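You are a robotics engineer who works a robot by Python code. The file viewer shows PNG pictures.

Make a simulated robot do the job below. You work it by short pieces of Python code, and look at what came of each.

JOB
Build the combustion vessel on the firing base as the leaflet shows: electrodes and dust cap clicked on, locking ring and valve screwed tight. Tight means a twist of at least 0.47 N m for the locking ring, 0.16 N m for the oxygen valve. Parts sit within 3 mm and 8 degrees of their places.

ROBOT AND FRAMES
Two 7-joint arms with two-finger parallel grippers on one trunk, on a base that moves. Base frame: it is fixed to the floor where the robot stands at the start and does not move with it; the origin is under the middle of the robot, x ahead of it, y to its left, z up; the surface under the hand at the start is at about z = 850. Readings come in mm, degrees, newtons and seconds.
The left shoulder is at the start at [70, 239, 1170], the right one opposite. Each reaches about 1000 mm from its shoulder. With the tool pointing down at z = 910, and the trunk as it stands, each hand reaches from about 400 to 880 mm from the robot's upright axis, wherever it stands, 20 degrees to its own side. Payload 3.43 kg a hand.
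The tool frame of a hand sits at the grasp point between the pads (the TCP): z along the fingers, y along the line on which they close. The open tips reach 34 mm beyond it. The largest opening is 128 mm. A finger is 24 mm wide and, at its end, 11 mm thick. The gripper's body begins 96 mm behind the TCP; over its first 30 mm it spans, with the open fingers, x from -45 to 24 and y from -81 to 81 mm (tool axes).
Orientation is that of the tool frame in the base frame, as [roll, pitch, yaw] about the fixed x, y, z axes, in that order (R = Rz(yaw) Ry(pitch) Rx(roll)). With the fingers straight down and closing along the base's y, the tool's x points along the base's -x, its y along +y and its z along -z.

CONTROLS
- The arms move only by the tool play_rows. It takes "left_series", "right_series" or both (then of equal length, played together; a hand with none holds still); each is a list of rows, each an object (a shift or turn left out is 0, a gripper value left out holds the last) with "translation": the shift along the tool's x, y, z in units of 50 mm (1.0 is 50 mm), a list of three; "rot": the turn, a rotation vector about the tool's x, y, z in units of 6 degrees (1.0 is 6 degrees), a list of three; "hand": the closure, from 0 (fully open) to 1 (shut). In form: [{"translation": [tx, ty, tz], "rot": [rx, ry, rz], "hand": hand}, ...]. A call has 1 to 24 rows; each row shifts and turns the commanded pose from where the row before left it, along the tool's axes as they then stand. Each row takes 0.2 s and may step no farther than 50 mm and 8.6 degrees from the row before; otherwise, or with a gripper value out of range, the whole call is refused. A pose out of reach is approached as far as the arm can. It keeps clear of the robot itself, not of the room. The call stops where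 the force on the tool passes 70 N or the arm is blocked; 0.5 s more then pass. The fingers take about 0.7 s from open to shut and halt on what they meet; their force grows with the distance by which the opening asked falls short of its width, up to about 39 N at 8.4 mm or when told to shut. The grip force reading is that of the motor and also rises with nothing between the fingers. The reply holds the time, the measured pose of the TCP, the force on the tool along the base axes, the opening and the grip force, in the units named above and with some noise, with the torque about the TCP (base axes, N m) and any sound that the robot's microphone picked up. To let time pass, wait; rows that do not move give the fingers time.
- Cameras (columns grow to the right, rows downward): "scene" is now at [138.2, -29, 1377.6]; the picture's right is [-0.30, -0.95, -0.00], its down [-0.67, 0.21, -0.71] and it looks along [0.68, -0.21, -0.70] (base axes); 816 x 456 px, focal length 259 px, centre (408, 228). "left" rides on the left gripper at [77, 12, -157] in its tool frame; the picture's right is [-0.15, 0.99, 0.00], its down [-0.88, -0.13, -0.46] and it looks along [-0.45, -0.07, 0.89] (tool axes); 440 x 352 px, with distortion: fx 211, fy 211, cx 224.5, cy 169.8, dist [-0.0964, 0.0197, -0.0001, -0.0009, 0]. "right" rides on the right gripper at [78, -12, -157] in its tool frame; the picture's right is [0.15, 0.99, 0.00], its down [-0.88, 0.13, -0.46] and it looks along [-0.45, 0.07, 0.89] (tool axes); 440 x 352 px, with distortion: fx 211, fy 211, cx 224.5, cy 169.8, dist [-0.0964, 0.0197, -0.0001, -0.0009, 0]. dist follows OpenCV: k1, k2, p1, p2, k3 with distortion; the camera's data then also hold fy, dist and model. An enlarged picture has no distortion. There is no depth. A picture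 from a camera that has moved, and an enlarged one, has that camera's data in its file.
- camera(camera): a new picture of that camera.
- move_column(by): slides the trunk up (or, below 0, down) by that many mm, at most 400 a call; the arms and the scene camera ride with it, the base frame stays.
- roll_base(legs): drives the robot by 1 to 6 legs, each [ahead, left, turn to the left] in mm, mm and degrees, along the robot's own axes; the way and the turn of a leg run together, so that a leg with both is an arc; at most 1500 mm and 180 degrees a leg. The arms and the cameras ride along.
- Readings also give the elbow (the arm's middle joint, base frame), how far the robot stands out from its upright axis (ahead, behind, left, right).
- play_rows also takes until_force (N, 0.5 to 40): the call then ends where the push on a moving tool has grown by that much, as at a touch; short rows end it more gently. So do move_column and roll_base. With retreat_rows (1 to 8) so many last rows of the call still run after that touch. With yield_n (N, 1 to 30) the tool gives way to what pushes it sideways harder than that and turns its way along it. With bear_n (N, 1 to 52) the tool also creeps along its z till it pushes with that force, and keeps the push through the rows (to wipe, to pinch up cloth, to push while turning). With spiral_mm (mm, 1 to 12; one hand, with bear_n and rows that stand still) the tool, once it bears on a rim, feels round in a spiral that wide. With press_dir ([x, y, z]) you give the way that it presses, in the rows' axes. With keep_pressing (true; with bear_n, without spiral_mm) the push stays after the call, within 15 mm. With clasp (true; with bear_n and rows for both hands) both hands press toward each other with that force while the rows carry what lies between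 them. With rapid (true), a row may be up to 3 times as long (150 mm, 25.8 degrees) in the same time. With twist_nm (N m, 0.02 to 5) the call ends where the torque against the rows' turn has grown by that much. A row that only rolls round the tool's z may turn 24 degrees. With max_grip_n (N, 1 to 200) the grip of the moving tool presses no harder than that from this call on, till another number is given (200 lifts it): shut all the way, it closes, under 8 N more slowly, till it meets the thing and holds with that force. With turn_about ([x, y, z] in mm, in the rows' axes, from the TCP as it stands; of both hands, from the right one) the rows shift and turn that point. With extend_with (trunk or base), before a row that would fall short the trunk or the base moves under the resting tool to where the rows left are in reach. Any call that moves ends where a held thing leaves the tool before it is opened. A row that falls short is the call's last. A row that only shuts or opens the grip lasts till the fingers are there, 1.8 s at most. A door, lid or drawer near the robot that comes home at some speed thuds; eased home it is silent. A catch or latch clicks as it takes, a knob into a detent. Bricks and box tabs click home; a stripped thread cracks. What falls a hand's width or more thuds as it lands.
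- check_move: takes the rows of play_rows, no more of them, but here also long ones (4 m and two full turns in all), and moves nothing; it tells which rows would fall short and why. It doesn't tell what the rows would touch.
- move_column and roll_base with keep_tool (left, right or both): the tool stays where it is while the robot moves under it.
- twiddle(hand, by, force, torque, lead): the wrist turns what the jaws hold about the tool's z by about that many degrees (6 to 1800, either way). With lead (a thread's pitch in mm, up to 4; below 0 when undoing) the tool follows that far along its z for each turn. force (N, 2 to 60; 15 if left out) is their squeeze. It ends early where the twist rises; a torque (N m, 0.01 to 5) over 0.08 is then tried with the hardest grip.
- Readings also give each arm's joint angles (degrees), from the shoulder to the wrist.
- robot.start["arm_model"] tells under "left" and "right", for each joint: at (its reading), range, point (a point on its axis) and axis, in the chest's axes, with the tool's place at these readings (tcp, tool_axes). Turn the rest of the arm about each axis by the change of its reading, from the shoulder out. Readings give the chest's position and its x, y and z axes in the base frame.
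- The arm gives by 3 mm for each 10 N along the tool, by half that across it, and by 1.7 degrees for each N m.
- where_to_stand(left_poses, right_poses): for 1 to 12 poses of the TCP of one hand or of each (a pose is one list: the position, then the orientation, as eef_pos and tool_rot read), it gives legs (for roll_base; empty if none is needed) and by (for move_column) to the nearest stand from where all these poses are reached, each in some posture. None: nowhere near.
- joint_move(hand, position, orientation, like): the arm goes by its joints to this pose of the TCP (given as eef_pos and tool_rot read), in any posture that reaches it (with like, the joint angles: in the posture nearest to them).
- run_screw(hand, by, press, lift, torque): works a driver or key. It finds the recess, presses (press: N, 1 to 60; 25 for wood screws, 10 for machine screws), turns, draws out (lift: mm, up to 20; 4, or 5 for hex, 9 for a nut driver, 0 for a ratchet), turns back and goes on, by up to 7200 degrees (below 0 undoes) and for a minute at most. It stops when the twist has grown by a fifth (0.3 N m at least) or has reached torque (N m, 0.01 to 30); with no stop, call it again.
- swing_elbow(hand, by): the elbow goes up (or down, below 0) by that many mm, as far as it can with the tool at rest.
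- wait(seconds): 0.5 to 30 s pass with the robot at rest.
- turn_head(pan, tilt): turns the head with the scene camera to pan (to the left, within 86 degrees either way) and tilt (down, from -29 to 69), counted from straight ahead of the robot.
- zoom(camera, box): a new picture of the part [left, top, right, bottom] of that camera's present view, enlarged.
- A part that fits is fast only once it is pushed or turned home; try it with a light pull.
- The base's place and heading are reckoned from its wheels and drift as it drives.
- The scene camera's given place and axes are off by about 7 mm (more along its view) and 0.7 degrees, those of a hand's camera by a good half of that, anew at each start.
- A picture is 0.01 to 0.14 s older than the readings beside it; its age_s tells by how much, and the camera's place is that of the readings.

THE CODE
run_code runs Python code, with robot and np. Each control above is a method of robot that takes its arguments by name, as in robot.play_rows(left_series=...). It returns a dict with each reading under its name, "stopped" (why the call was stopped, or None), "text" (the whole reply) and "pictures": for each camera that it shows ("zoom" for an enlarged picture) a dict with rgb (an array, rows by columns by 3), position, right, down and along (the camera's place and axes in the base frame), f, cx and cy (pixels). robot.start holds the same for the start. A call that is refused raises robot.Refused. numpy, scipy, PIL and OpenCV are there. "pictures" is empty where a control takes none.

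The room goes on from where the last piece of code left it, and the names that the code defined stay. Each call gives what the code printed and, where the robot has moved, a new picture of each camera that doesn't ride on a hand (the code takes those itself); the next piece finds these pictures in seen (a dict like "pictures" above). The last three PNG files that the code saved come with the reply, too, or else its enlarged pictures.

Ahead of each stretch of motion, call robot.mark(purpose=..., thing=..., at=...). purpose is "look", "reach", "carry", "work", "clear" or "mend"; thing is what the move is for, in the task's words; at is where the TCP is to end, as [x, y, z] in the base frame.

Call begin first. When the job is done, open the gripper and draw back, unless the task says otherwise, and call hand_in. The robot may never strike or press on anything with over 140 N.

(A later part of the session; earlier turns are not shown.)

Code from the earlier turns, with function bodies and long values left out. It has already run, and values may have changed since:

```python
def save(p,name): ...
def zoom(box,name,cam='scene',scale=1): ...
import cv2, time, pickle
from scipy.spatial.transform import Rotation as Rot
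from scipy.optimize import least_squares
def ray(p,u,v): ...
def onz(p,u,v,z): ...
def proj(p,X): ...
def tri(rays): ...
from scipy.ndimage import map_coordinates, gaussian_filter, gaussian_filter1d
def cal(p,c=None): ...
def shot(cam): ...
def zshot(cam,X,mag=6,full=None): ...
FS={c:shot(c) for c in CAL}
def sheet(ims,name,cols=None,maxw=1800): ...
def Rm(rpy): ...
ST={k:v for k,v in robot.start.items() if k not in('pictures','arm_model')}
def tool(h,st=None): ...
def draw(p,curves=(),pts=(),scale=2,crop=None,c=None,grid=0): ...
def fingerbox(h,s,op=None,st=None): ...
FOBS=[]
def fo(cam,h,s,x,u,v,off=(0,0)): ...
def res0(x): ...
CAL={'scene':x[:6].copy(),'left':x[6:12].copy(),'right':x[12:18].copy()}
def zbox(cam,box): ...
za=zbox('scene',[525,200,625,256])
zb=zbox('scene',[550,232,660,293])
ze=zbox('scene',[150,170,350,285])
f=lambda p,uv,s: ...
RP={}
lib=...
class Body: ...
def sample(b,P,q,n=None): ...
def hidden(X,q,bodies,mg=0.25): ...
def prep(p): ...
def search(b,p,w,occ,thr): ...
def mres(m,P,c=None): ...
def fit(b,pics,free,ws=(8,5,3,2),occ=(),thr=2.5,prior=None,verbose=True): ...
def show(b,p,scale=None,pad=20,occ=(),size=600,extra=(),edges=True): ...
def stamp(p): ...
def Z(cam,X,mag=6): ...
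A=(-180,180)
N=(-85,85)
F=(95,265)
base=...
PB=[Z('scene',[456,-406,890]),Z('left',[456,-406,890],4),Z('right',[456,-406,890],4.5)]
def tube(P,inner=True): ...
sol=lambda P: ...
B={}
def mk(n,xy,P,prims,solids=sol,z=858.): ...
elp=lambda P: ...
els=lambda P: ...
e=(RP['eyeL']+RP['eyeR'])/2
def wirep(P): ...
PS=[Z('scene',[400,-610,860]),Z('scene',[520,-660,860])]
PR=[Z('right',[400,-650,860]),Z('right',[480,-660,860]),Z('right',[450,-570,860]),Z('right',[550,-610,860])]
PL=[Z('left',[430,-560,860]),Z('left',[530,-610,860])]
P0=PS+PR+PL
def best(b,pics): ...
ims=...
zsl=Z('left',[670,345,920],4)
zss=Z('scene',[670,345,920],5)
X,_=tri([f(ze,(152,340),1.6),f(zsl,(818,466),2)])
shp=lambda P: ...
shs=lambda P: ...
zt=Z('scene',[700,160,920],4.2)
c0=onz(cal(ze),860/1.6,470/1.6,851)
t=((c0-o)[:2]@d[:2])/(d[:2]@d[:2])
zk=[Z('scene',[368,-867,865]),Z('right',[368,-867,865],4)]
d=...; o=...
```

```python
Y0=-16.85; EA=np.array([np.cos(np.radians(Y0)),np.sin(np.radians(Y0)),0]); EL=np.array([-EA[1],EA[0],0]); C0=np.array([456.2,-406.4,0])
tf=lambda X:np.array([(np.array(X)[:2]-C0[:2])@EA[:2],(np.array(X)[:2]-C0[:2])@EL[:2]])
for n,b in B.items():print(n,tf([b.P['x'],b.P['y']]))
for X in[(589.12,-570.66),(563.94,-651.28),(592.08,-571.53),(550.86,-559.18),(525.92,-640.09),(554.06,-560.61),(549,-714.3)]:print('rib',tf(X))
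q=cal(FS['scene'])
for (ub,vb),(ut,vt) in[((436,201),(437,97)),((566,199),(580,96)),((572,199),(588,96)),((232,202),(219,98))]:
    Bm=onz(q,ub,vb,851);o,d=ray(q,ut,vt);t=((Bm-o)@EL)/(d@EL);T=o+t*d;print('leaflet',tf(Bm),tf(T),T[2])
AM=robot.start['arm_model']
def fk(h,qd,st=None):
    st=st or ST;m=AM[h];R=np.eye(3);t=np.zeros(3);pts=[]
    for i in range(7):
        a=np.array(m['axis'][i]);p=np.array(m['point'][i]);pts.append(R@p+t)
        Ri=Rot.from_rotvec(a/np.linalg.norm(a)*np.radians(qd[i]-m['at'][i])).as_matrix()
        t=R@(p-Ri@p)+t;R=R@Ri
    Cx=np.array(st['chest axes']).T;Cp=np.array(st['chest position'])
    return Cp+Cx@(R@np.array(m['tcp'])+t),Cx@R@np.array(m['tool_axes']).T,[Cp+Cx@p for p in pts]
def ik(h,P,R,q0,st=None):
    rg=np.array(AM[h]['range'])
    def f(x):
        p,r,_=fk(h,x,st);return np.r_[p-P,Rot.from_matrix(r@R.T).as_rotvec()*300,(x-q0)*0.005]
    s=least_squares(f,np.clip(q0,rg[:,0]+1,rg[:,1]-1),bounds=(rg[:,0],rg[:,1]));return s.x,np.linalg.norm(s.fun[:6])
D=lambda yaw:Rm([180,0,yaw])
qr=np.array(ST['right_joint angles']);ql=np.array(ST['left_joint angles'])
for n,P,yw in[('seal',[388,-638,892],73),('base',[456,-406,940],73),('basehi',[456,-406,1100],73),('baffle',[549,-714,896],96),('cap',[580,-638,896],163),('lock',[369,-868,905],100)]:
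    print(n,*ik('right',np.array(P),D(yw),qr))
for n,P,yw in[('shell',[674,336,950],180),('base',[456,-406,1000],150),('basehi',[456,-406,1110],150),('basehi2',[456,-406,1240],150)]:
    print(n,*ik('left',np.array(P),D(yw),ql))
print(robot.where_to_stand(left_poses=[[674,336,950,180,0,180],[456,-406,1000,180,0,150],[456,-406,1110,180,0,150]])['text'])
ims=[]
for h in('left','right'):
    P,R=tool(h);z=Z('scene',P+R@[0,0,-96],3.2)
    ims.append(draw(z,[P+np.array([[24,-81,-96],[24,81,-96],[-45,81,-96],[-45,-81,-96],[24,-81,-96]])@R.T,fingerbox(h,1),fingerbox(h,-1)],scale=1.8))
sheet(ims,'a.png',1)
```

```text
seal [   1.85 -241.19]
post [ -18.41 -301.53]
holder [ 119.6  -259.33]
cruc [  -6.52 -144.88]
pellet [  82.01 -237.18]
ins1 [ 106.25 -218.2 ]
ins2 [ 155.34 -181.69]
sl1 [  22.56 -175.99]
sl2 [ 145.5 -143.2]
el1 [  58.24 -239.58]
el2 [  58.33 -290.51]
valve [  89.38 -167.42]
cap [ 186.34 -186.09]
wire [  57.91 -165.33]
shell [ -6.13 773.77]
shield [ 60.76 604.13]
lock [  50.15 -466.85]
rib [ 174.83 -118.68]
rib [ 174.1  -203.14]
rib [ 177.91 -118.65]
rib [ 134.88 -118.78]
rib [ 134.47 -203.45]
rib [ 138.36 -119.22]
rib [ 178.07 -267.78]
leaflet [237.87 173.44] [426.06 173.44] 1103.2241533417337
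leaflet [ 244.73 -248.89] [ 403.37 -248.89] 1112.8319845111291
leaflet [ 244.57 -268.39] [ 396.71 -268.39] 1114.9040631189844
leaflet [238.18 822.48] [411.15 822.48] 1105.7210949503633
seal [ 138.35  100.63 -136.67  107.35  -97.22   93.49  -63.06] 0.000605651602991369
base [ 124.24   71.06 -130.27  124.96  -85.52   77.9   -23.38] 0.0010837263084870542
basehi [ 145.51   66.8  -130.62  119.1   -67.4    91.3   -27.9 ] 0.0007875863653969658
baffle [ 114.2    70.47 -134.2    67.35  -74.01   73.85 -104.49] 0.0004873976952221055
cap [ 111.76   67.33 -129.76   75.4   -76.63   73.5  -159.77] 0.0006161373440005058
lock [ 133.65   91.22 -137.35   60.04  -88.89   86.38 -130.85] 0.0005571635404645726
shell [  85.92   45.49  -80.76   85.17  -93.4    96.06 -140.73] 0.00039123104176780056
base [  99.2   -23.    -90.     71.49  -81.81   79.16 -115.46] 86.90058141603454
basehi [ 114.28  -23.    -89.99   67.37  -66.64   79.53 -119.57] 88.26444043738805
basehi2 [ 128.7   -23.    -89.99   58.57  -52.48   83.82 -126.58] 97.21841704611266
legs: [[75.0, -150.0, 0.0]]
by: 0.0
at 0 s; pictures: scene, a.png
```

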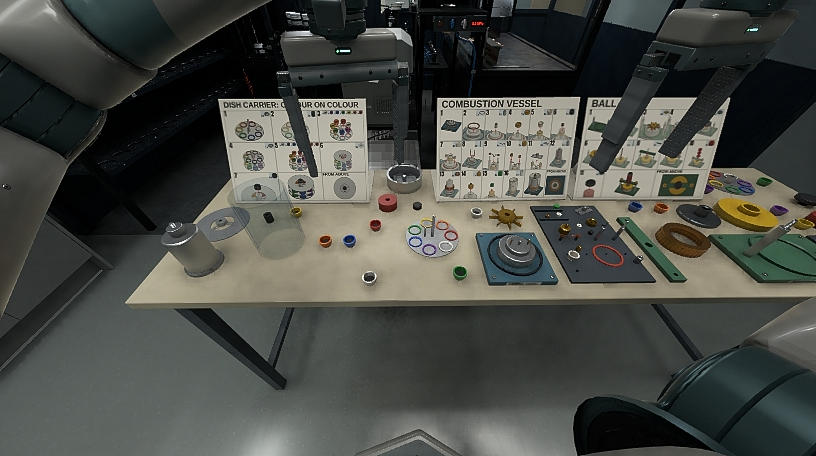

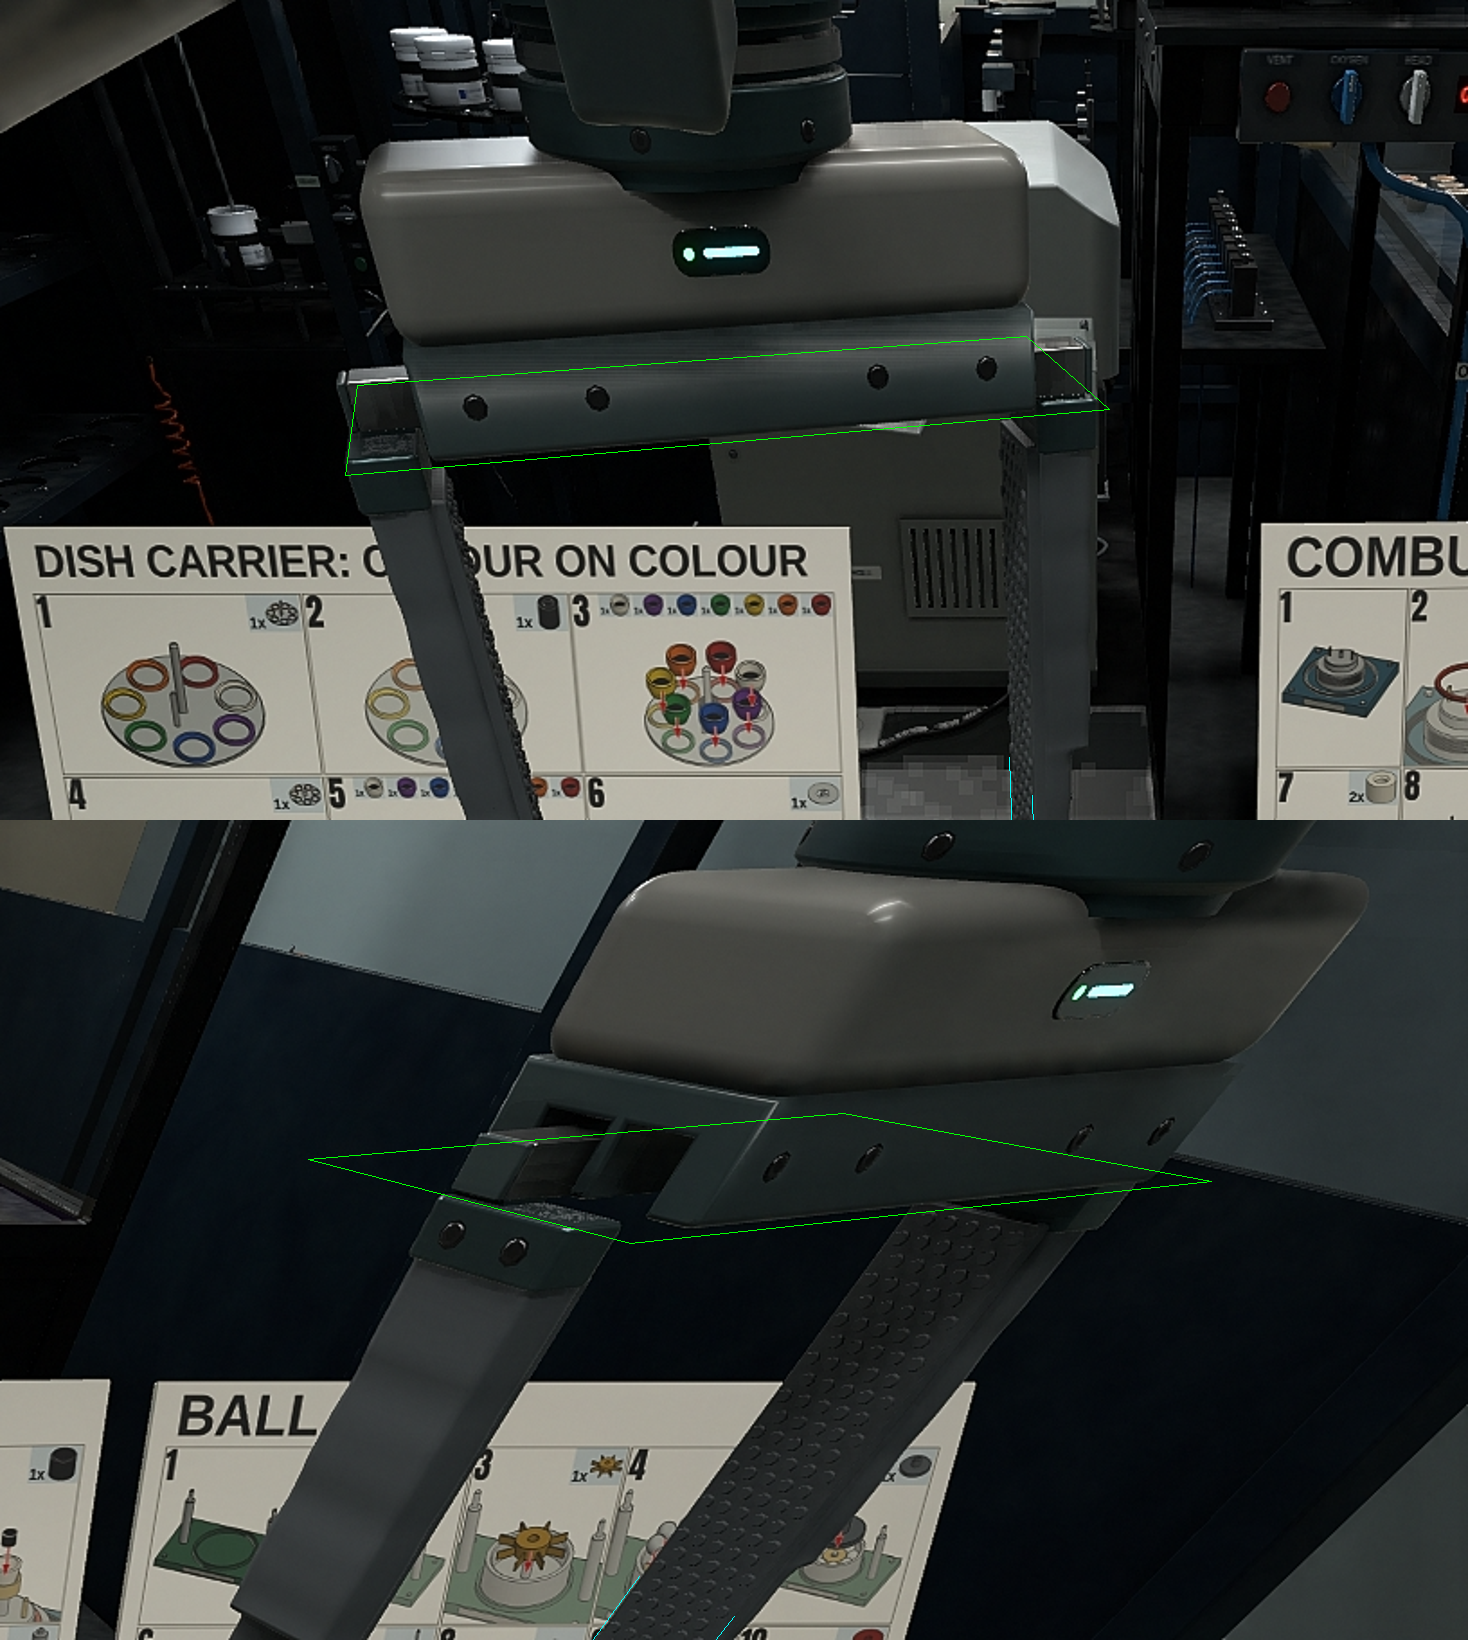

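```python
B['post'].P.update(x=351.0,y=-688.6,r=6,h=19,r2=3,h2=24);B['holder'].P.update(r=13,ri=12,h=10.5,rh=3.3,hf=5);B['pellet'].P.update(x=465.0,y=-656.8,r=5.5,h=8)
for n in('el1','el2'):B[n].P.update(r=4,r2=1.9,h=46.3,h2=68)
FIX=[((421.5,-543.5),2,5),((406.7,-591.6),2,5),((392.5,-639.8),2,5),((378.1,-687.6),2,5),((371.6,-529.3),2.7,7),((478.5,-717.1),3.5,6)]
for a in(136.5,176.2):
    for l in np.arange(-202,-119,2):FIX.append((tuple((C0+a*EA+l*EL)[:2]),2.2,8))
for l in np.arange(-15,15.1,5):FIX.append((tuple(np.array([548.7,-714.4])+l*np.array([-.113,.994])),12,3))
GONE=set()
def clearance(name,yaw,op,dx=0,tipz=0.7,xy=None):
    c=np.array([B[name].P['x'],B[name].P['y']]) if xy is None else np.array(xy);R=D(yaw)[:2,:2];c=c-R@[dx,0];ob=[(*o,'fix') for o in FIX]
    for n,b in B.items():
        if n==name or n in GONE or n=='shield':continue
        p=np.array([b.P['x'],b.P['y']])
        if n=='wire':ob+=[(p+l*EL[:2],5.5 if abs(l)>20 else 1.5,19,n) for l in np.arange(-21,21.1,3)]
        elif n=='seal':ob+=[(p+32*np.array([np.cos(a),np.sin(a)]),2,4,n) for a in np.arange(0,6.3,.1)]
        else:ob.append((p,b.P['r'],b.P.get('h2',b.P['h']),n))
    best=(99,None)
    for p,r,h,n in ob:
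        if h<tipz:continue
        x,y=np.abs(R.T@(np.array(p)-c));th=11.5 if h-tipz<30 else 18
        d=np.hypot(max(x-12,0),max(op/2-y,y-op/2-th,0))-r
        if d<best[0]:best=(round(d,1),n)
    return best
for n,op,dx,tz in[('seal',78,0,.5),('post',24,0,5),('holder',38,0,1),('cruc',36,0,8),('pellet',21,0,3),('ins1',23,6,1),('ins2',23,6,1),('el1',20,0,30),('el2',20,0,30),('wire',16,0,10),('sl1',22,0,2),('sl2',22,4,2),('valve',38,0,3),('cap',26,4,2)]:
    print(n,[(yw,*clearance(n,yw,op,dx,tz)) for yw in(28,43,58,73,88,103,118,133,148,163,178)]);GONE.add(n)
GONE=set()
mot=r'''
LOG=[]
def upd(r):
    global FS
    for k,v in r.items():
        if k not in('pictures',):ST[k]=v
    FS=Lazy();LOG.append({k:v for k,v in r.items() if k!='pictures'});return r
class Lazy(dict):
    def __missing__(s,c):s[c]=stamp(shot(c));return s[c]
def yawof(R):return np.degrees(np.arctan2(R[1,0],R[0,0]))
def rep(h,r=None):
    r=r or ST;print('t',r['time_s'],h,np.array(r[h+'_eef_pos']),np.array(r[h+'_tool_rot']),'F',r[h+'_wrist_force'],'T',r[h+'_torque'],'op',r[h+'_opening'],'gf',r[h+'_gripper_force'],'stop:',r.get('stopped'),[(k,r[k]) for k in r if 'sound' in k or 'heard' in k])
def torows(P0,R0,poses,hands=None):
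    rows=[];P,R=P0,R0
    for k,(p,r) in enumerate(poses):
        row=dict(translation=[float(v) for v in R.T@(p-P)/50],rot=[float(v) for v in np.degrees(Rot.from_matrix(R.T@r).as_rotvec())/6])
        if hands is not None and hands[k] is not None:row['hand']=float(np.clip(hands[k],0,1))
        rows.append(row);P,R=p,r
    return rows
def plan(P0,R0,wps,v=40.,w=8.,rad=40.,n=None,ease=(2,3)):
    # wps: [(pos, R or None)], rounded corners, eased speed
    Q=[np.r_[P0,0,0,0]];Rp=R0
    for p,r in wps:
        r=Rp if r is None else r;Q.append(np.r_[p,Q[-1][3:]+np.degrees(Rot.from_matrix(r@Rp.T).as_rotvec())]);Rp=r
    Q=np.array(Q,float);pts=[Q[0]];rads=np.broadcast_to(rad,(max(len(Q)-2,1),))
    for i in range(1,len(Q)-1):
        la,lb=np.linalg.norm(Q[i,:3]-Q[i-1,:3])+1e-6,np.linalg.norm(Q[i+1,:3]-Q[i,:3])+1e-6
        a=Q[i]+(Q[i-1]-Q[i])*min(rads[i-1]/la,.5);b=Q[i]+(Q[i+1]-Q[i])*min(rads[i-1]/lb,.5)
        pts+=[(1-t)**2*a+2*t*(1-t)*Q[i]+t*t*b for t in np.linspace(0,1,20)]
    pts=np.array(pts+[Q[-1]]);d=np.diff(pts,axis=0);s=np.r_[0,np.cumsum(np.maximum(np.linalg.norm(d[:,:3],axis=1)/v,np.linalg.norm(d[:,3:],axis=1)/w)+1e-9)]
    m=n or 1
    while True:
        k=np.arange(m);u=np.minimum(1,np.minimum((k+1)/(ease[0]+1),(m-k)/(ease[1]+1)))
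        if n or u.sum()>=s[-1] or m>60:break
        m+=1
    ss=np.cumsum(u)/u.sum()*s[-1];X=np.stack([np.interp(ss,s,pts[:,j]) for j in range(6)],1)
    # orientation: path rotation vector on R0, with the small rest spread along the way
    E=Rot.from_matrix(Rp@(Rot.from_rotvec(np.radians(X[-1,3:])).as_matrix()@R0).T).as_rotvec()
    return [(x[:3],Rot.from_rotvec(E*t/s[-1]).as_matrix()@Rot.from_rotvec(np.radians(x[3:])).as_matrix()@R0) for x,t in zip(X,ss)]
cl=lambda op:1-op/128.
def go(h,wps,op=None,opat=0,v=40.,w=8.,rad=40.,n=None,ease=(2,3),dry=False,**kw):
    P0,R0=tool(h);poses=plan(P0,R0,[(np.array(p,float),(D(r) if np.isscalar(r) else r)) for p,r in wps],v,w,rad,n,ease)
    hands=[cl(op) if (op is not None and k>=opat) else None for k in range(len(poses))];rows=torows(P0,R0,poses,hands)
    if dry:print(len(rows),'rows',robot.check_move(**{h+'_series':rows[:24]})['text']);return poses
    for k in range(0,len(rows),24):
        r=upd(robot.play_rows(**{h+'_series':rows[k:k+24]},**kw))
        if r['stopped']:break
    rep(h);print('   err',tool(h)[0]-poses[-1][0],'rot',np.degrees(Rot.from_matrix(tool(h)[1]@poses[-1][1].T).as_rotvec()),'rows',len(rows));return r
def grip(h,op,**kw):
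    r=upd(robot.play_rows(**{h+'_series':[dict(hand=float(np.clip(cl(op),0,1)))]},**kw));rep(h);return r
'''
exec(mot)
```

```text
seal [(28, np.float64(13.8), 'el2'), (43, np.float64(12.8), 'el2'), (58, np.float64(0.3), 'el1'), (73, np.float64(-4.0), 'el1'), (88, np.float64(-3.1), 'el1'), (103, np.float64(10.7), 'el1'), (118, np.float64(10.6), 'post'), (133, np.float64(5.3), 'post'), (148, np.float64(-2.0), 'fix'), (163, np.float64(-2.0), 'fix'), (178, np.float64(-2.0), 'fix')]
post [(28, np.float64(10.4), 'fix'), (43, np.float64(6.5), 'fix'), (58, np.float64(1.2), 'fix'), (73, np.float64(0.1), 'fix'), (88, np.float64(1.5), 'fix'), (103, np.float64(1.1), 'fix'), (118, np.float64(-1.1), 'fix'), (133, np.float64(3.8), 'fix'), (148, np.float64(8.5), 'fix'), (163, np.float64(12.0), 'fix'), (178, np.float64(16.1), 'fix')]
holder [(28, np.float64(4.6), 'ins1'), (43, np.float64(8.5), 'pellet'), (58, np.float64(7.1), 'pellet'), (73, np.float64(7.5), 'pellet'), (88, np.float64(9.3), 'fix'), (103, np.float64(7.8), 'fix'), (118, np.float64(1.1), 'fix'), (133, np.float64(-2.6), 'fix'), (148, np.float64(-1.4), 'fix'), (163, np.float64(-2.4), 'fix'), (178, np.float64(0.5), 'fix')]
cruc [(28, np.float64(7.2), 'sl1'), (43, np.float64(5.5), 'sl1'), (58, np.float64(6.6), 'sl1'), (73, np.float64(13.2), 'sl1'), (88, np.float64(19.7), 'sl1'), (103, np.float64(24.8), 'sl1'), (118, np.float64(29.0), 'sl1'), (133, np.float64(23.5), 'sl1'), (148, np.float64(18.4), 'sl1'), (163, np.float64(11.4), 'sl1'), (178, np.float64(5.6), 'sl1')]
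pellet [(28, np.float64(1.9), 'el1'), (43, np.float64(-2.4), 'el1'), (58, np.float64(-4.0), 'el1'), (73, np.float64(-4.0), 'el1'), (88, np.float64(-4.0), 'el1'), (103, np.float64(-4.0), 'el1'), (118, np.float64(-1.7), 'el1'), (133, np.float64(0.6), 'ins1'), (148, np.float64(1.5), 'ins1'), (163, np.float64(6.7), 'ins1'), (178, np.float64(8.8), 'el1')]
ins1 [(28, np.float64(17.9), 'valve'), (43, np.float64(20.6), 'el1'), (58, np.float64(14.9), 'el1'), (73, np.float64(10.4), 'fix'), (88, np.float64(8.4), 'fix'), (103, np.float64(9.1), 'fix'), (118, np.float64(7.7), 'fix'), (133, np.float64(4.0), 'fix'), (148, np.float64(4.7), 'fix'), (163, np.float64(10.0), 'fix'), (178, np.float64(13.6), 'fix')]
ins2 [(28, np.float64(-2.2), 'fix'), (43, np.float64(-2.2), 'fix'), (58, np.float64(-2.2), 'fix'), (73, np.float64(-2.2), 'fix'), (88, np.float64(-2.2), 'fix'), (103, np.float64(-5.7), 'cap'), (118, np.float64(-2.2), 'fix'), (133, np.float64(-2.2), 'fix'), (148, np.float64(-2.2), 'fix'), (163, np.float64(0.6), 'fix'), (178, np.float64(-2.2), 'fix')]
el1 [(28, np.float64(21.2), 'el2'), (43, np.float64(28.0), 'el2'), (58, np.float64(33.1), 'el2'), (73, np.float64(36.1), 'el2'), (88, np.float64(33.2), 'el2'), (103, np.float64(28.2), 'el2'), (118, np.float64(21.4), 'el2'), (133, np.float64(17.0), 'el2'), (148, np.float64(17.2), 'el2'), (163, np.float64(18.9), 'el2'), (178, np.float64(17.3), 'el2')]
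el2 [(28, 99, None), (43, 99, None), (58, 99, None), (73, 99, None), (88, 99, None), (103, 99, None), (118, 99, None), (133, 99, None), (148, 99, None), (163, 99, None), (178, 99, None)]
wire [(28, np.float64(-3.0), 'valve'), (43, np.float64(-3.7), 'valve'), (58, np.float64(-1.3), 'valve'), (73, np.float64(-0.7), 'valve'), (88, np.float64(-2.3), 'valve'), (103, np.float64(-4.0), 'valve'), (118, np.float64(-1.0), 'valve'), (133, np.float64(3.5), 'valve'), (148, np.float64(6.3), 'valve'), (163, np.float64(7.7), 'valve'), (178, np.float64(5.2), 'valve')]
sl1 [(28, np.float64(11.5), 'fix'), (43, np.float64(8.8), 'fix'), (58, np.float64(5.3), 'fix'), (73, np.float64(1.6), 'fix'), (88, np.float64(-2.0), 'fix'), (103, np.float64(-2.0), 'fix'), (118, np.float64(-2.0), 'fix'), (133, np.float64(-2.0), 'fix'), (148, np.float64(-2.0), 'fix'), (163, np.float64(2.2), 'fix'), (178, np.float64(5.7), 'fix')]
sl2 [(28, np.float64(-2.2), 'fix'), (43, np.float64(-2.2), 'fix'), (58, np.float64(-2.2), 'fix'), (73, np.float64(-0.2), 'fix'), (88, np.float64(-2.2), 'fix'), (103, np.float64(-2.2), 'fix'), (118, np.float64(-2.2), 'fix'), (133, np.float64(-2.2), 'fix'), (148, np.float64(-2.2), 'fix'), (163, np.float64(-1.3), 'fix'), (178, np.float64(-2.2), 'fix')]
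valve [(28, np.float64(14.9), 'fix'), (43, np.float64(12.5), 'fix'), (58, np.float64(12.3), 'fix'), (73, np.float64(14.4), 'fix'), (88, np.float64(12.4), 'fix'), (103, np.float64(12.5), 'fix'), (118, np.float64(14.8), 'fix'), (133, np.float64(19.2), 'fix'), (148, np.float64(25.4), 'fix'), (163, np.float64(32.8), 'fix'), (178, np.float64(25.5), 'fix')]
cap [(28, np.float64(-2.2), 'fix'), (43, np.float64(-2.2), 'fix'), (58, np.float64(-1.6), 'fix'), (73, np.float64(0.6), 'fix'), (88, np.float64(-2.2), 'fix'), (103, np.float64(-2.2), 'fix'), (118, np.float64(-2.2), 'fix'), (133, np.float64(-2.2), 'fix'), (148, np.float64(-2.2), 'fix'), (163, np.float64(-0.1), 'fix'), (178, np.float64(-2.2), 'fix')]
at 0 s; pictures: none, as the robot has not moved
```

```python
PICS={'p0':PB+PS+PR+PL+zk+[zss,zsl,zt]}
robot.mark(purpose='reach',thing='seal ring',at=[388,-638,892])
r=go('right',[([388,-638,975],110)],op=80,opat=2)
print(r['text'])
p=FS['right'];P,R=tool('right');print(R.T@(p['position']-P),R.T@p['along'],R.T@p['right'])
p0=PR[0];P,R=p0['tool']['right'];print(R.T@(p0['position']-P),R.T@p0['along'],R.T@p0['right'])
sheet([draw(p,pts=[np.array([[b.P['x'],b.P['y'],b.P['z']+b.P['h']] for n,b in B.items() if n not in('shell','shield')])],scale=3)],'a.png')
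```

```text
t 3.7 right [ 386.4 -636.5  975.8] [179.8   0.  110. ] F [-0.1, -0.5, -0.2] T [-0.01, 0.0, -0.03] op 79.8 gf 0.0 stop: None []
   err [-1.6  1.5  0.8] rot [ 0.07 -0.19  0.  ] rows 12
time_s: 3.7
left_eef_pos: [519.0, -61.3, 1177.6]
left_tool_rot: [179.9, -0.2, -179.9]
left_wrist_force: [-0.3, -0.3, 0.0]
left_torque: [-0.01, 0.02, 0.0]
left_opening: 127.9
left_gripper_force: 0.0
left_joint angles: [104.3, 5.9, -69.7, 90.4, -74.7, 110.9, -90.1]
left_elbow: [481.9, 252.1, 1289.4]
right_eef_pos: [386.4, -636.5, 975.8]
right_tool_rot: [179.8, 0.0, 110.0]
right_wrist_force: [-0.1, -0.5, -0.2]
right_torque: [-0.01, 0.0, -0.03]
right_opening: 79.8
right_gripper_force: 0.0
right_joint angles: [132.2, 98.5, -119.2, 108.7, -91.5, 103.5, -98.5]
right_elbow: [55.8, -666.6, 1135.5]
right joints allow a turn about the tool's z of: [270.0, -70.0]
trunk travel left (down, up): [-650.0, 290.0]
robot x, y, heading: [1.3, 0.6, 0.3]
stands out: [583.0, 299.0, 321.0, 735.0]
chest position: [2.0, -2.7, 1170.3]
chest axes: [[1.0, 0.0, -0.0031], [0.0, 1.0, 0.0024], [0.0031, -0.0024, 1.0]]
head pan, tilt: [-17.4, 44.4]
[  77.41  -10.98 -155.84] [-0.45  0.07  0.89] [0.15 0.99 0.  ]
[  77.67  -11.6  -157.36] [-0.45  0.07  0.89] [0.15 0.99 0.  ]
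at 4 s; pictures: scene, a.png
```

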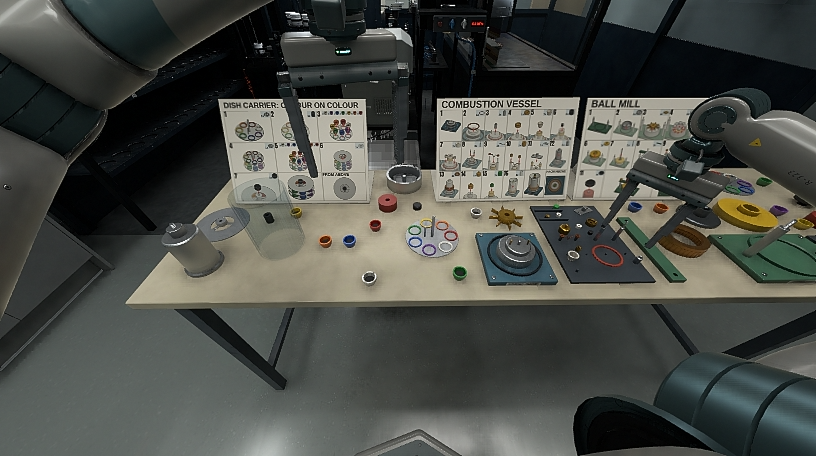

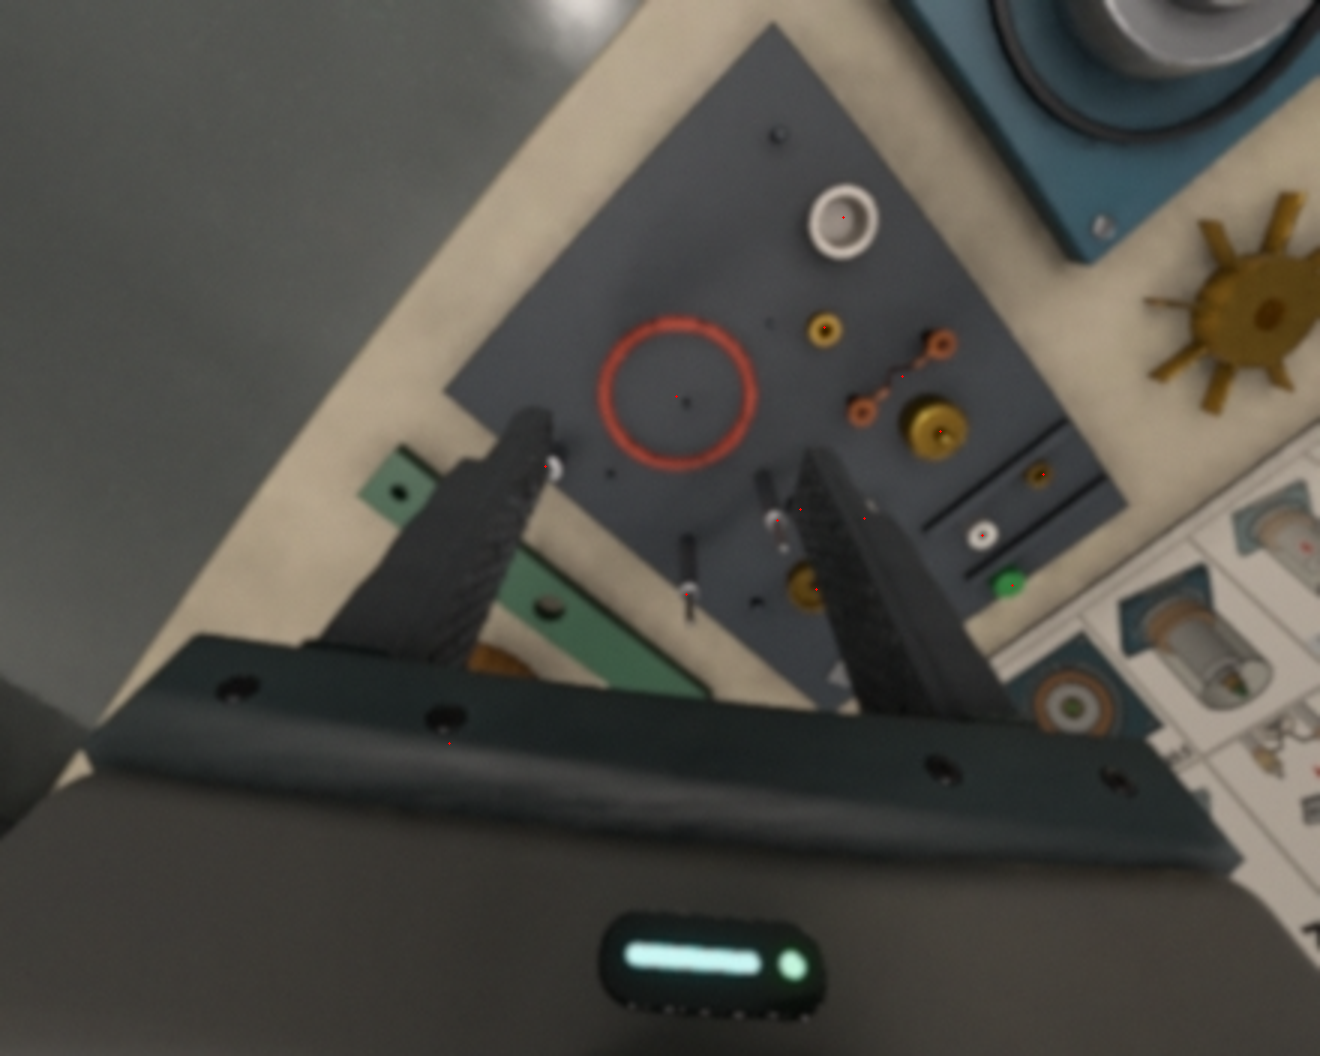

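```python
def camR(p):
    R=np.stack([p['right'],p['down'],p['along']],1).astype(float);U,_,Vt=np.linalg.svd(R);return U@Vt
MNT={}
for h,p in(('right',PR[0]),('left',PL[0])):
    P,R=p['tool'][h];MNT[h]=(R.T@(p['position']-P),R.T@camR(p));print(h,MNT[h][0],'\n',np.round(MNT[h][1]*100,2))
for i in range(3):
    p=shot('right');print(p['position'],p['along']*100,p['age_s'])
p=shot('left');print(p['position'],PL[0]['position']);p=shot('scene');print(p['position'],p['along']*100,PS[0]['along']*100)
```

```text
right [  77.67  -11.6  -157.36] 
 [[ 14.68 -87.99 -45.19]
 [ 98.92  13.08   6.66]
 [  0.05 -45.68  88.96]]
left [  77.85   11.91 -157.34] 
 [[-14.68 -88.01 -45.15]
 [ 98.92 -12.99  -6.84]
 [  0.15 -45.66  88.97]]
[ 349.1 -567.7 1131.6] [ 21.96 -39.92 -89.02] 0.1
[ 349.1 -567.7 1131.6] [ 21.96 -39.92 -89.02] 0.1
[ 349.1 -567.7 1131.6] [ 21.96 -39.92 -89.02] 0.1
[ 441.5  -50.  1335.2] [ 441.4  -49.6 1334.9]
[ 137.9  -29.5 1378.5] [ 68.02 -21.2  -70.17] [ 68.01 -21.22 -70.18]
at 4 s; pictures: none, as the robot has not moved
```

```python
def mkM(s):
    R=np.array([[s*.1468,-.8800,-.4517],[.9892,s*.1304,s*.0675],[0,-.4567,.8896]]);U,_,Vt=np.linalg.svd(R);return np.array([77.76,-s*11.75,-157.35]),U@Vt
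MNT={'right':mkM(1),'left':mkM(-1)}
class Lazy(dict):
    def __missing__(s,c):s[c]=shot(c);return s[c]
FS=Lazy()
def tool(h,st=None):
    p=FS[h];R=camR(p)@MNT[h][1].T;return np.array(p['position'])-R@MNT[h][0],R
print(tool('right')[0])
lib2=r'''
BIAS={'scene':0.,'left':0.,'right':0.}
_search=search if 'search0' not in globals() else search0
search0=_search
def search(b,p,w,occ,thr):
    m=search0(b,p,w,occ,thr);g=prep(p).sum(0)
    a=m['uv']+1.5*m['n'];c=m['uv']-1.5*m['n'];ia=map_coordinates(g,[a[:,1],a[:,0]],order=1,mode='nearest');ic=map_coordinates(g,[c[:,1],c[:,0]],order=1,mode='nearest')
    m['sg']=(ic-ia)/(ia+ic+1);return m
def mres(m,P,c=None,bias=None):
    q=cal(m['p'],c);X,_,_=sample(m['b'],P,q,m['I']);bias=BIAS[m['p']['cam']] if bias is None else bias
    return ((((proj(q,X)-m['uv'])*m['n']).sum(1)+bias*m['sg'])*m['w'])[m['ok']]
CAL0={c:v.copy() for c,v in CAL.items()}
def ba(items,free,cams,ws=(4,3,2),shared=None,extra=None,thr=2.5,sig=.6):
    # items: (body,pic,occluders); free: {body:[keys]}; shared: {name:[(body,key)]}
    shared=shared or {};keys=[[(b,k)] for b,ks in free.items() for k in ks.split()]+list(shared.values())
    v0=np.array([k[0][0].P[k[0][1]] for k in keys]);nk=len(keys)
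    for w in ws:
        M=[search(b,p,w,[b]+[o for o in occ if o is not b],thr) for b,p,occ in items];M=[m for m in M if m['ok'].sum()>3]
        def un(x):
            PP={m['b']:dict(m['b'].P) for m in M}
            for ks,v in zip(keys,x):
                for b,k in ks:PP.setdefault(b,dict(b.P))[k]=v
            C=dict(CAL);Bi=dict(BIAS)
            for i,c in enumerate(cams):C[c]=x[nk+7*i:nk+7*i+6];Bi[c]=x[nk+7*i+6]
            return PP,C,Bi
        def f(x):
            PP,C,Bi=un(x);r=[mres(m,PP[m['b']],C[m['p']['cam']],Bi[m['p']['cam']]) for m in M]+[(x[:nk]-v0)/3*sig]
            for i,c in enumerate(cams):r.append(x[nk+7*i:nk+7*i+7]/[.5,.5,.5,5,5,5,1]*sig)
            if extra:r.append(extra(C)*sig)
            return np.concatenate(r)
        x0=np.r_[[k[0][0].P[k[0][1]] for k in keys],np.concatenate([np.r_[CAL[c],BIAS[c]] for c in cams]) if cams else []]
        n=len(f(x0));Sp=np.zeros((n,len(x0)),bool);i0=0
        for m in M:
            k=int(m['ok'].sum())
            for j,ks in enumerate(keys):
                if any(b is m['b'] for b,_ in ks):Sp[i0:i0+k,j]=True
            if m['p']['cam'] in cams:i=cams.index(m['p']['cam']);Sp[i0:i0+k,nk+7*i:nk+7*i+7]=True
            i0+=k
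        Sp[i0:i0+nk,:nk]=np.eye(nk,dtype=bool);Sp[i0+nk:,nk:]=True
        from scipy.optimize._numdiff import approx_derivative,group_columns
        from scipy.sparse import csr_matrix
        Ss=csr_matrix(Sp);gr=group_columns(Ss);x=x0.copy()
        for it in range(4):
            r=f(x);J=approx_derivative(f,x,method='2-point',abs_step=1e-3,sparsity=(Ss,gr),f0=r).toarray();dx=np.zeros(len(x))
            for _ in range(8):
                W=1/(1+((r+J@dx)/max(w/4,.6))**2);W[i0:]=1;H=J.T@(J*W[:,None]);dx=-np.linalg.solve(H,J.T@(W*r))
            x=x+dx
            if np.abs(dx).max()<.01:break
        PP,C,Bi=un(x)
        for b,P in PP.items():b.P.update({k:float(v) for k,v in P.items()})
        for c in cams:CAL[c]=C[c].copy();BIAS[c]=float(Bi[c])
    sd=np.sqrt(np.diag(np.linalg.inv(H)))*sig
    for i,c in enumerate(cams):print(c,CAL[c],round(BIAS[c],2),'sd',sd[nk+7*i:nk+7*i+6])
    print([(m['b'].name,m['p']['cam'][0],round(float(np.median(np.abs(mres(m,m['b'].P)))),2)) for m in M]);return M
def pp(*bs):
    for b in bs:print(b.name,{k:round(v,2) for k,v in b.P.items() if not(k in('tx','ty','yaw') and v==0)})
'''
exec(lib2)
def fing(C):
    r=[]
    for p,h,s,sx,uv in FOBS:
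        P,R=PR[0]['tool'][h];r+=list((proj(cal(p,C[p['cam']]),P+R@[sx*11.6,s*64.6,33.2])-uv)/(2 if p['cam']!='scene' else 3))
    return np.array(r)
tc=(np.array(RP['trayFL'])+RP['trayBR'])/2
def rect(a,l,z):
    c=[[-a,-l,z],[a,-l,z],[a,l,z],[-a,l,z]];return [('l',c[i],c[(i+1)%4]) for i in range(4)]
tray=Body('tray',dict(x=tc[0],y=tc[1],z=858.,yaw=-16.85,a=136,l=99),lambda P:rect(P['a'],P['l'],0))
ctr=lambda b:np.array([b.P['x'],b.P['y'],b.P['z']+b.P.get('h',0)/2])
P1=[Z('right',ctr(B['seal'])),Z('right',(ctr(B['cruc'])+ctr(B['sl1']))/2),Z('right',(ctr(B['wire'])+ctr(B['valve']))/2),Z('right',(ctr(B['ins2'])+ctr(B['sl2'])+ctr(B['cap']))/3),Z('right',[445,-450,880],4),Z('right',ctr(B['el2']))]
PICS['p1']=P1
OCC=list(B.values())
IT=[(base,p,[]) for p in PB+[P1[4]]]
for n in('seal','cruc','sl1','wire','valve','ins1','ins2','holder','pellet'):
    IT+=[(B[n],p,OCC) for p in best(B[n],P0)+best(B[n],P1)]
IT+=[(B['lock'],p,[]) for p in zk]+[(B['shell'],p,[]) for p in(zss,zsl)]
FREE={base:'x y z yaw rb hb rs hp ro ri hr pr cr sp',B['seal']:'x y r ri h',B['cruc']:'x y r ri r0 h',B['sl1']:'x y r h ri',B['wire']:'x y z yaw r h sp',B['valve']:'x y r h r2 h2',B['ins1']:'x y',B['ins2']:'x y r h ri',B['holder']:'x y r h ri rh hf',B['pellet']:'x y r h',B['lock']:'x y z r rt ri h',B['shell']:'x y z rf hf r h rn hn rt ht'}
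SH={'trayz':[(B[n],'z') for n in('seal','cruc','sl1','valve','ins1','ins2','holder','pellet')]}
t=time.time();M=ba(IT,FREE,['scene','left','right'],ws=(7,5,3,2),shared=SH,extra=fing);print(time.time()-t);pp(*FREE)
sheet([show([B[n] for n in ns],p,size=600,occ=OCC) for ns,p in zip([['seal'],['cruc','sl1'],['wire','valve'],['ins2','sl2','cap']],P1)]+[show(base,P1[4]),show([B['el1'],B['el2']],P1[5])],'a.png',3)
```

```text
[ 387.07 -636.35  974.15]
scene [ 0.36  0.18 -0.04 -2.67  8.06  5.91] -0.21 sd [0.02 0.03 0.02 0.27 0.25 0.29]
left [ 0.19  0.23 -0.39 -4.81 -3.92  3.57] -0.35 sd [0.03 0.02 0.02 0.19 0.22 0.28]
right [ 0.06 -0.17 -0.03 -0.58 -1.34  0.14] 0.25 sd [0.02 0.02 0.03 0.13 0.17 0.23]
[('base', 's', 0.41), ('base', 'l', 0.26), ('base', 'r', 0.26), ('base', 'r', 0.48), ('seal', 's', 0.21), ('seal', 'r', 0.28), ('seal', 'r', 0.51), ('cruc', 's', 0.08), ('cruc', 'r', 0.22), ('cruc', 'l', 0.12), ('cruc', 'r', 0.08), ('sl1', 's', 0.32), ('sl1', 'r', 0.19), ('sl1', 'l', 0.34), ('sl1', 'r', 0.12), ('wire', 's', 0.14), ('wire', 'r', 0.25), ('wire', 'l', 0.13), ('wire', 'r', 0.2), ('valve', 's', 0.41), ('valve', 'r', 0.44), ('valve', 'l', 0.68), ('valve', 'r', 0.49), ('ins1', 's', 0.19), ('ins2', 's', 0.16), ('ins2', 'r', 0.19), ('ins2', 'l', 0.19), ('ins2', 'r', 0.14), ('holder', 's', 0.13), ('holder', 'r', 0.12), ('pellet', 's', 0.18), ('pellet', 'r', 0.3), ('lock', 's', 0.15), ('lock', 'r', 0.12), ('shell', 's', 0.17), ('shell', 'l', 0.16)]
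28.57324504852295
base {'yaw': -16.76, 'x': 457.25, 'y': -407.04, 'z': 906.24, 'rb': 28.63, 'hb': 12.95, 'rs': 44.25, 'hp': 38.6, 'ro': 66.18, 'ri': 60.8, 'hr': 4.99, 'pl': 15.0, 'pr': 1.79, 'cl': 11.0, 'cr': 2.91, 'sp': 20.99, 'ch': 1.0, 'w': 80.0}
seal {'x': 388.83, 'y': -638.73, 'z': 857.21, 'r': 34.35, 'ri': 30.18, 'h': 3.46}
cruc {'x': 409.16, 'y': -544.3, 'z': 857.21, 'r': 12.57, 'ri': 9.91, 'r0': 8.81, 'h': 16.6}
sl1 {'x': 428.06, 'y': -582.49, 'z': 857.21, 'r': 6.05, 'h': 9.55, 'ri': 3.37}
wire {'yaw': -16.81, 'x': 465.32, 'y': -582.89, 'z': 870.82, 'r': 5.46, 'h': 4.13, 'sp': 21.01}
valve {'x': 494.4, 'y': -594.08, 'z': 857.21, 'r': 13.24, 'h': 16.39, 'r2': 2.6, 'h2': 23.42}
ins1 {'x': 495.93, 'y': -646.7, 'z': 857.21, 'r': 6.44, 'h': 7.96, 'ri': 2.02}
ins2 {'x': 554.04, 'y': -626.53, 'z': 857.21, 'r': 6.58, 'h': 7.7, 'ri': 1.9}
holder {'x': 496.77, 'y': -691.15, 'z': 857.21, 'r': 13.48, 'h': 10.63, 'ri': 13.49, 'rh': 3.23, 'hf': 5.68}
pellet {'x': 466.31, 'y': -658.92, 'z': 857.21, 'r': 5.98, 'h': 8.83}
lock {'x': 370.62, 'y': -870.33, 'z': 848.84, 'r': 51.72, 'rt': 50.33, 'ri': 36.65, 'h': 29.42}
shell {'x': 673.44, 'y': 335.48, 'z': 851.18, 'rf': 41.9, 'hf': 7.77, 'r': 35.84, 'h': 107.31, 'rn': 14.75, 'hn': 127.75, 'rt': 2.83, 'ht': 139.42}
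at 4 s; pictures: a.png
```

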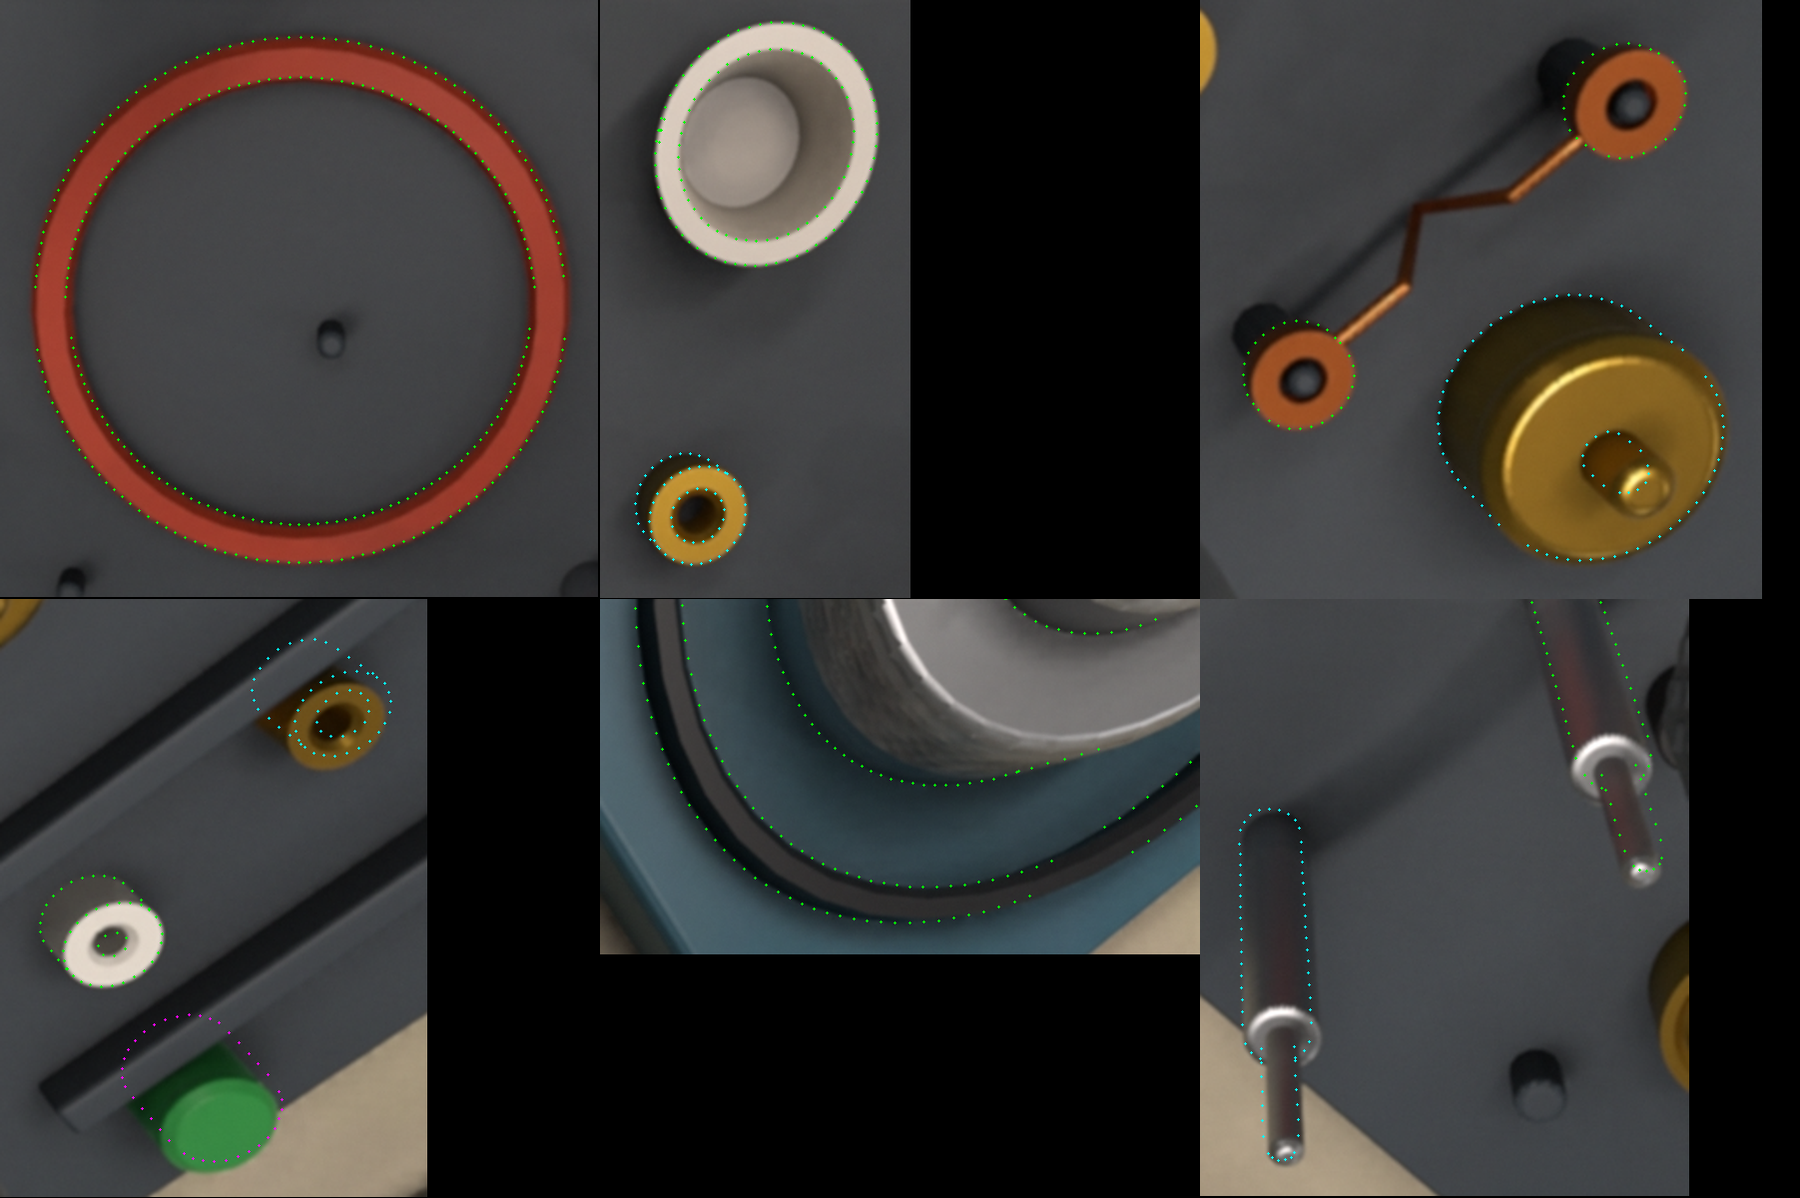

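```python
b=B['seal'];x,y=b.P['x'],b.P['y']
go('right',[([x,y,935],110),([x,y,896],110)],v=25,rad=15)
P2=[Z('right',ctr(b),3.5),Z('right',ctr(B['cruc'])),Z('right',ctr(B['sl1'])),Z('right',ctr(B['wire'])),Z('scene',ctr(b))];PICS['p2']=P2
sheet([show(b,P2[0]),show(B['cruc'],P2[1]),show(B['sl1'],P2[2]),show(B['wire'],P2[3]),draw(P2[4],[fingerbox('right',1),fingerbox('right',-1)],scale=1.4,crop=(200,20,620,440))],'a.png',3)
```

```text
t 5.6 right [ 385.3 -640.9  899.2] [180.    0.  110.1] F [-0.5, -0.4, -0.3] T [-0.01, -0.01, 0.0] op 79.8 gf 0.0 stop: None []
   err [-2.23 -0.42  1.72] rot [ 0.05  0.09 -0.07] rows 6
at 6 s; pictures: scene, a.png
```

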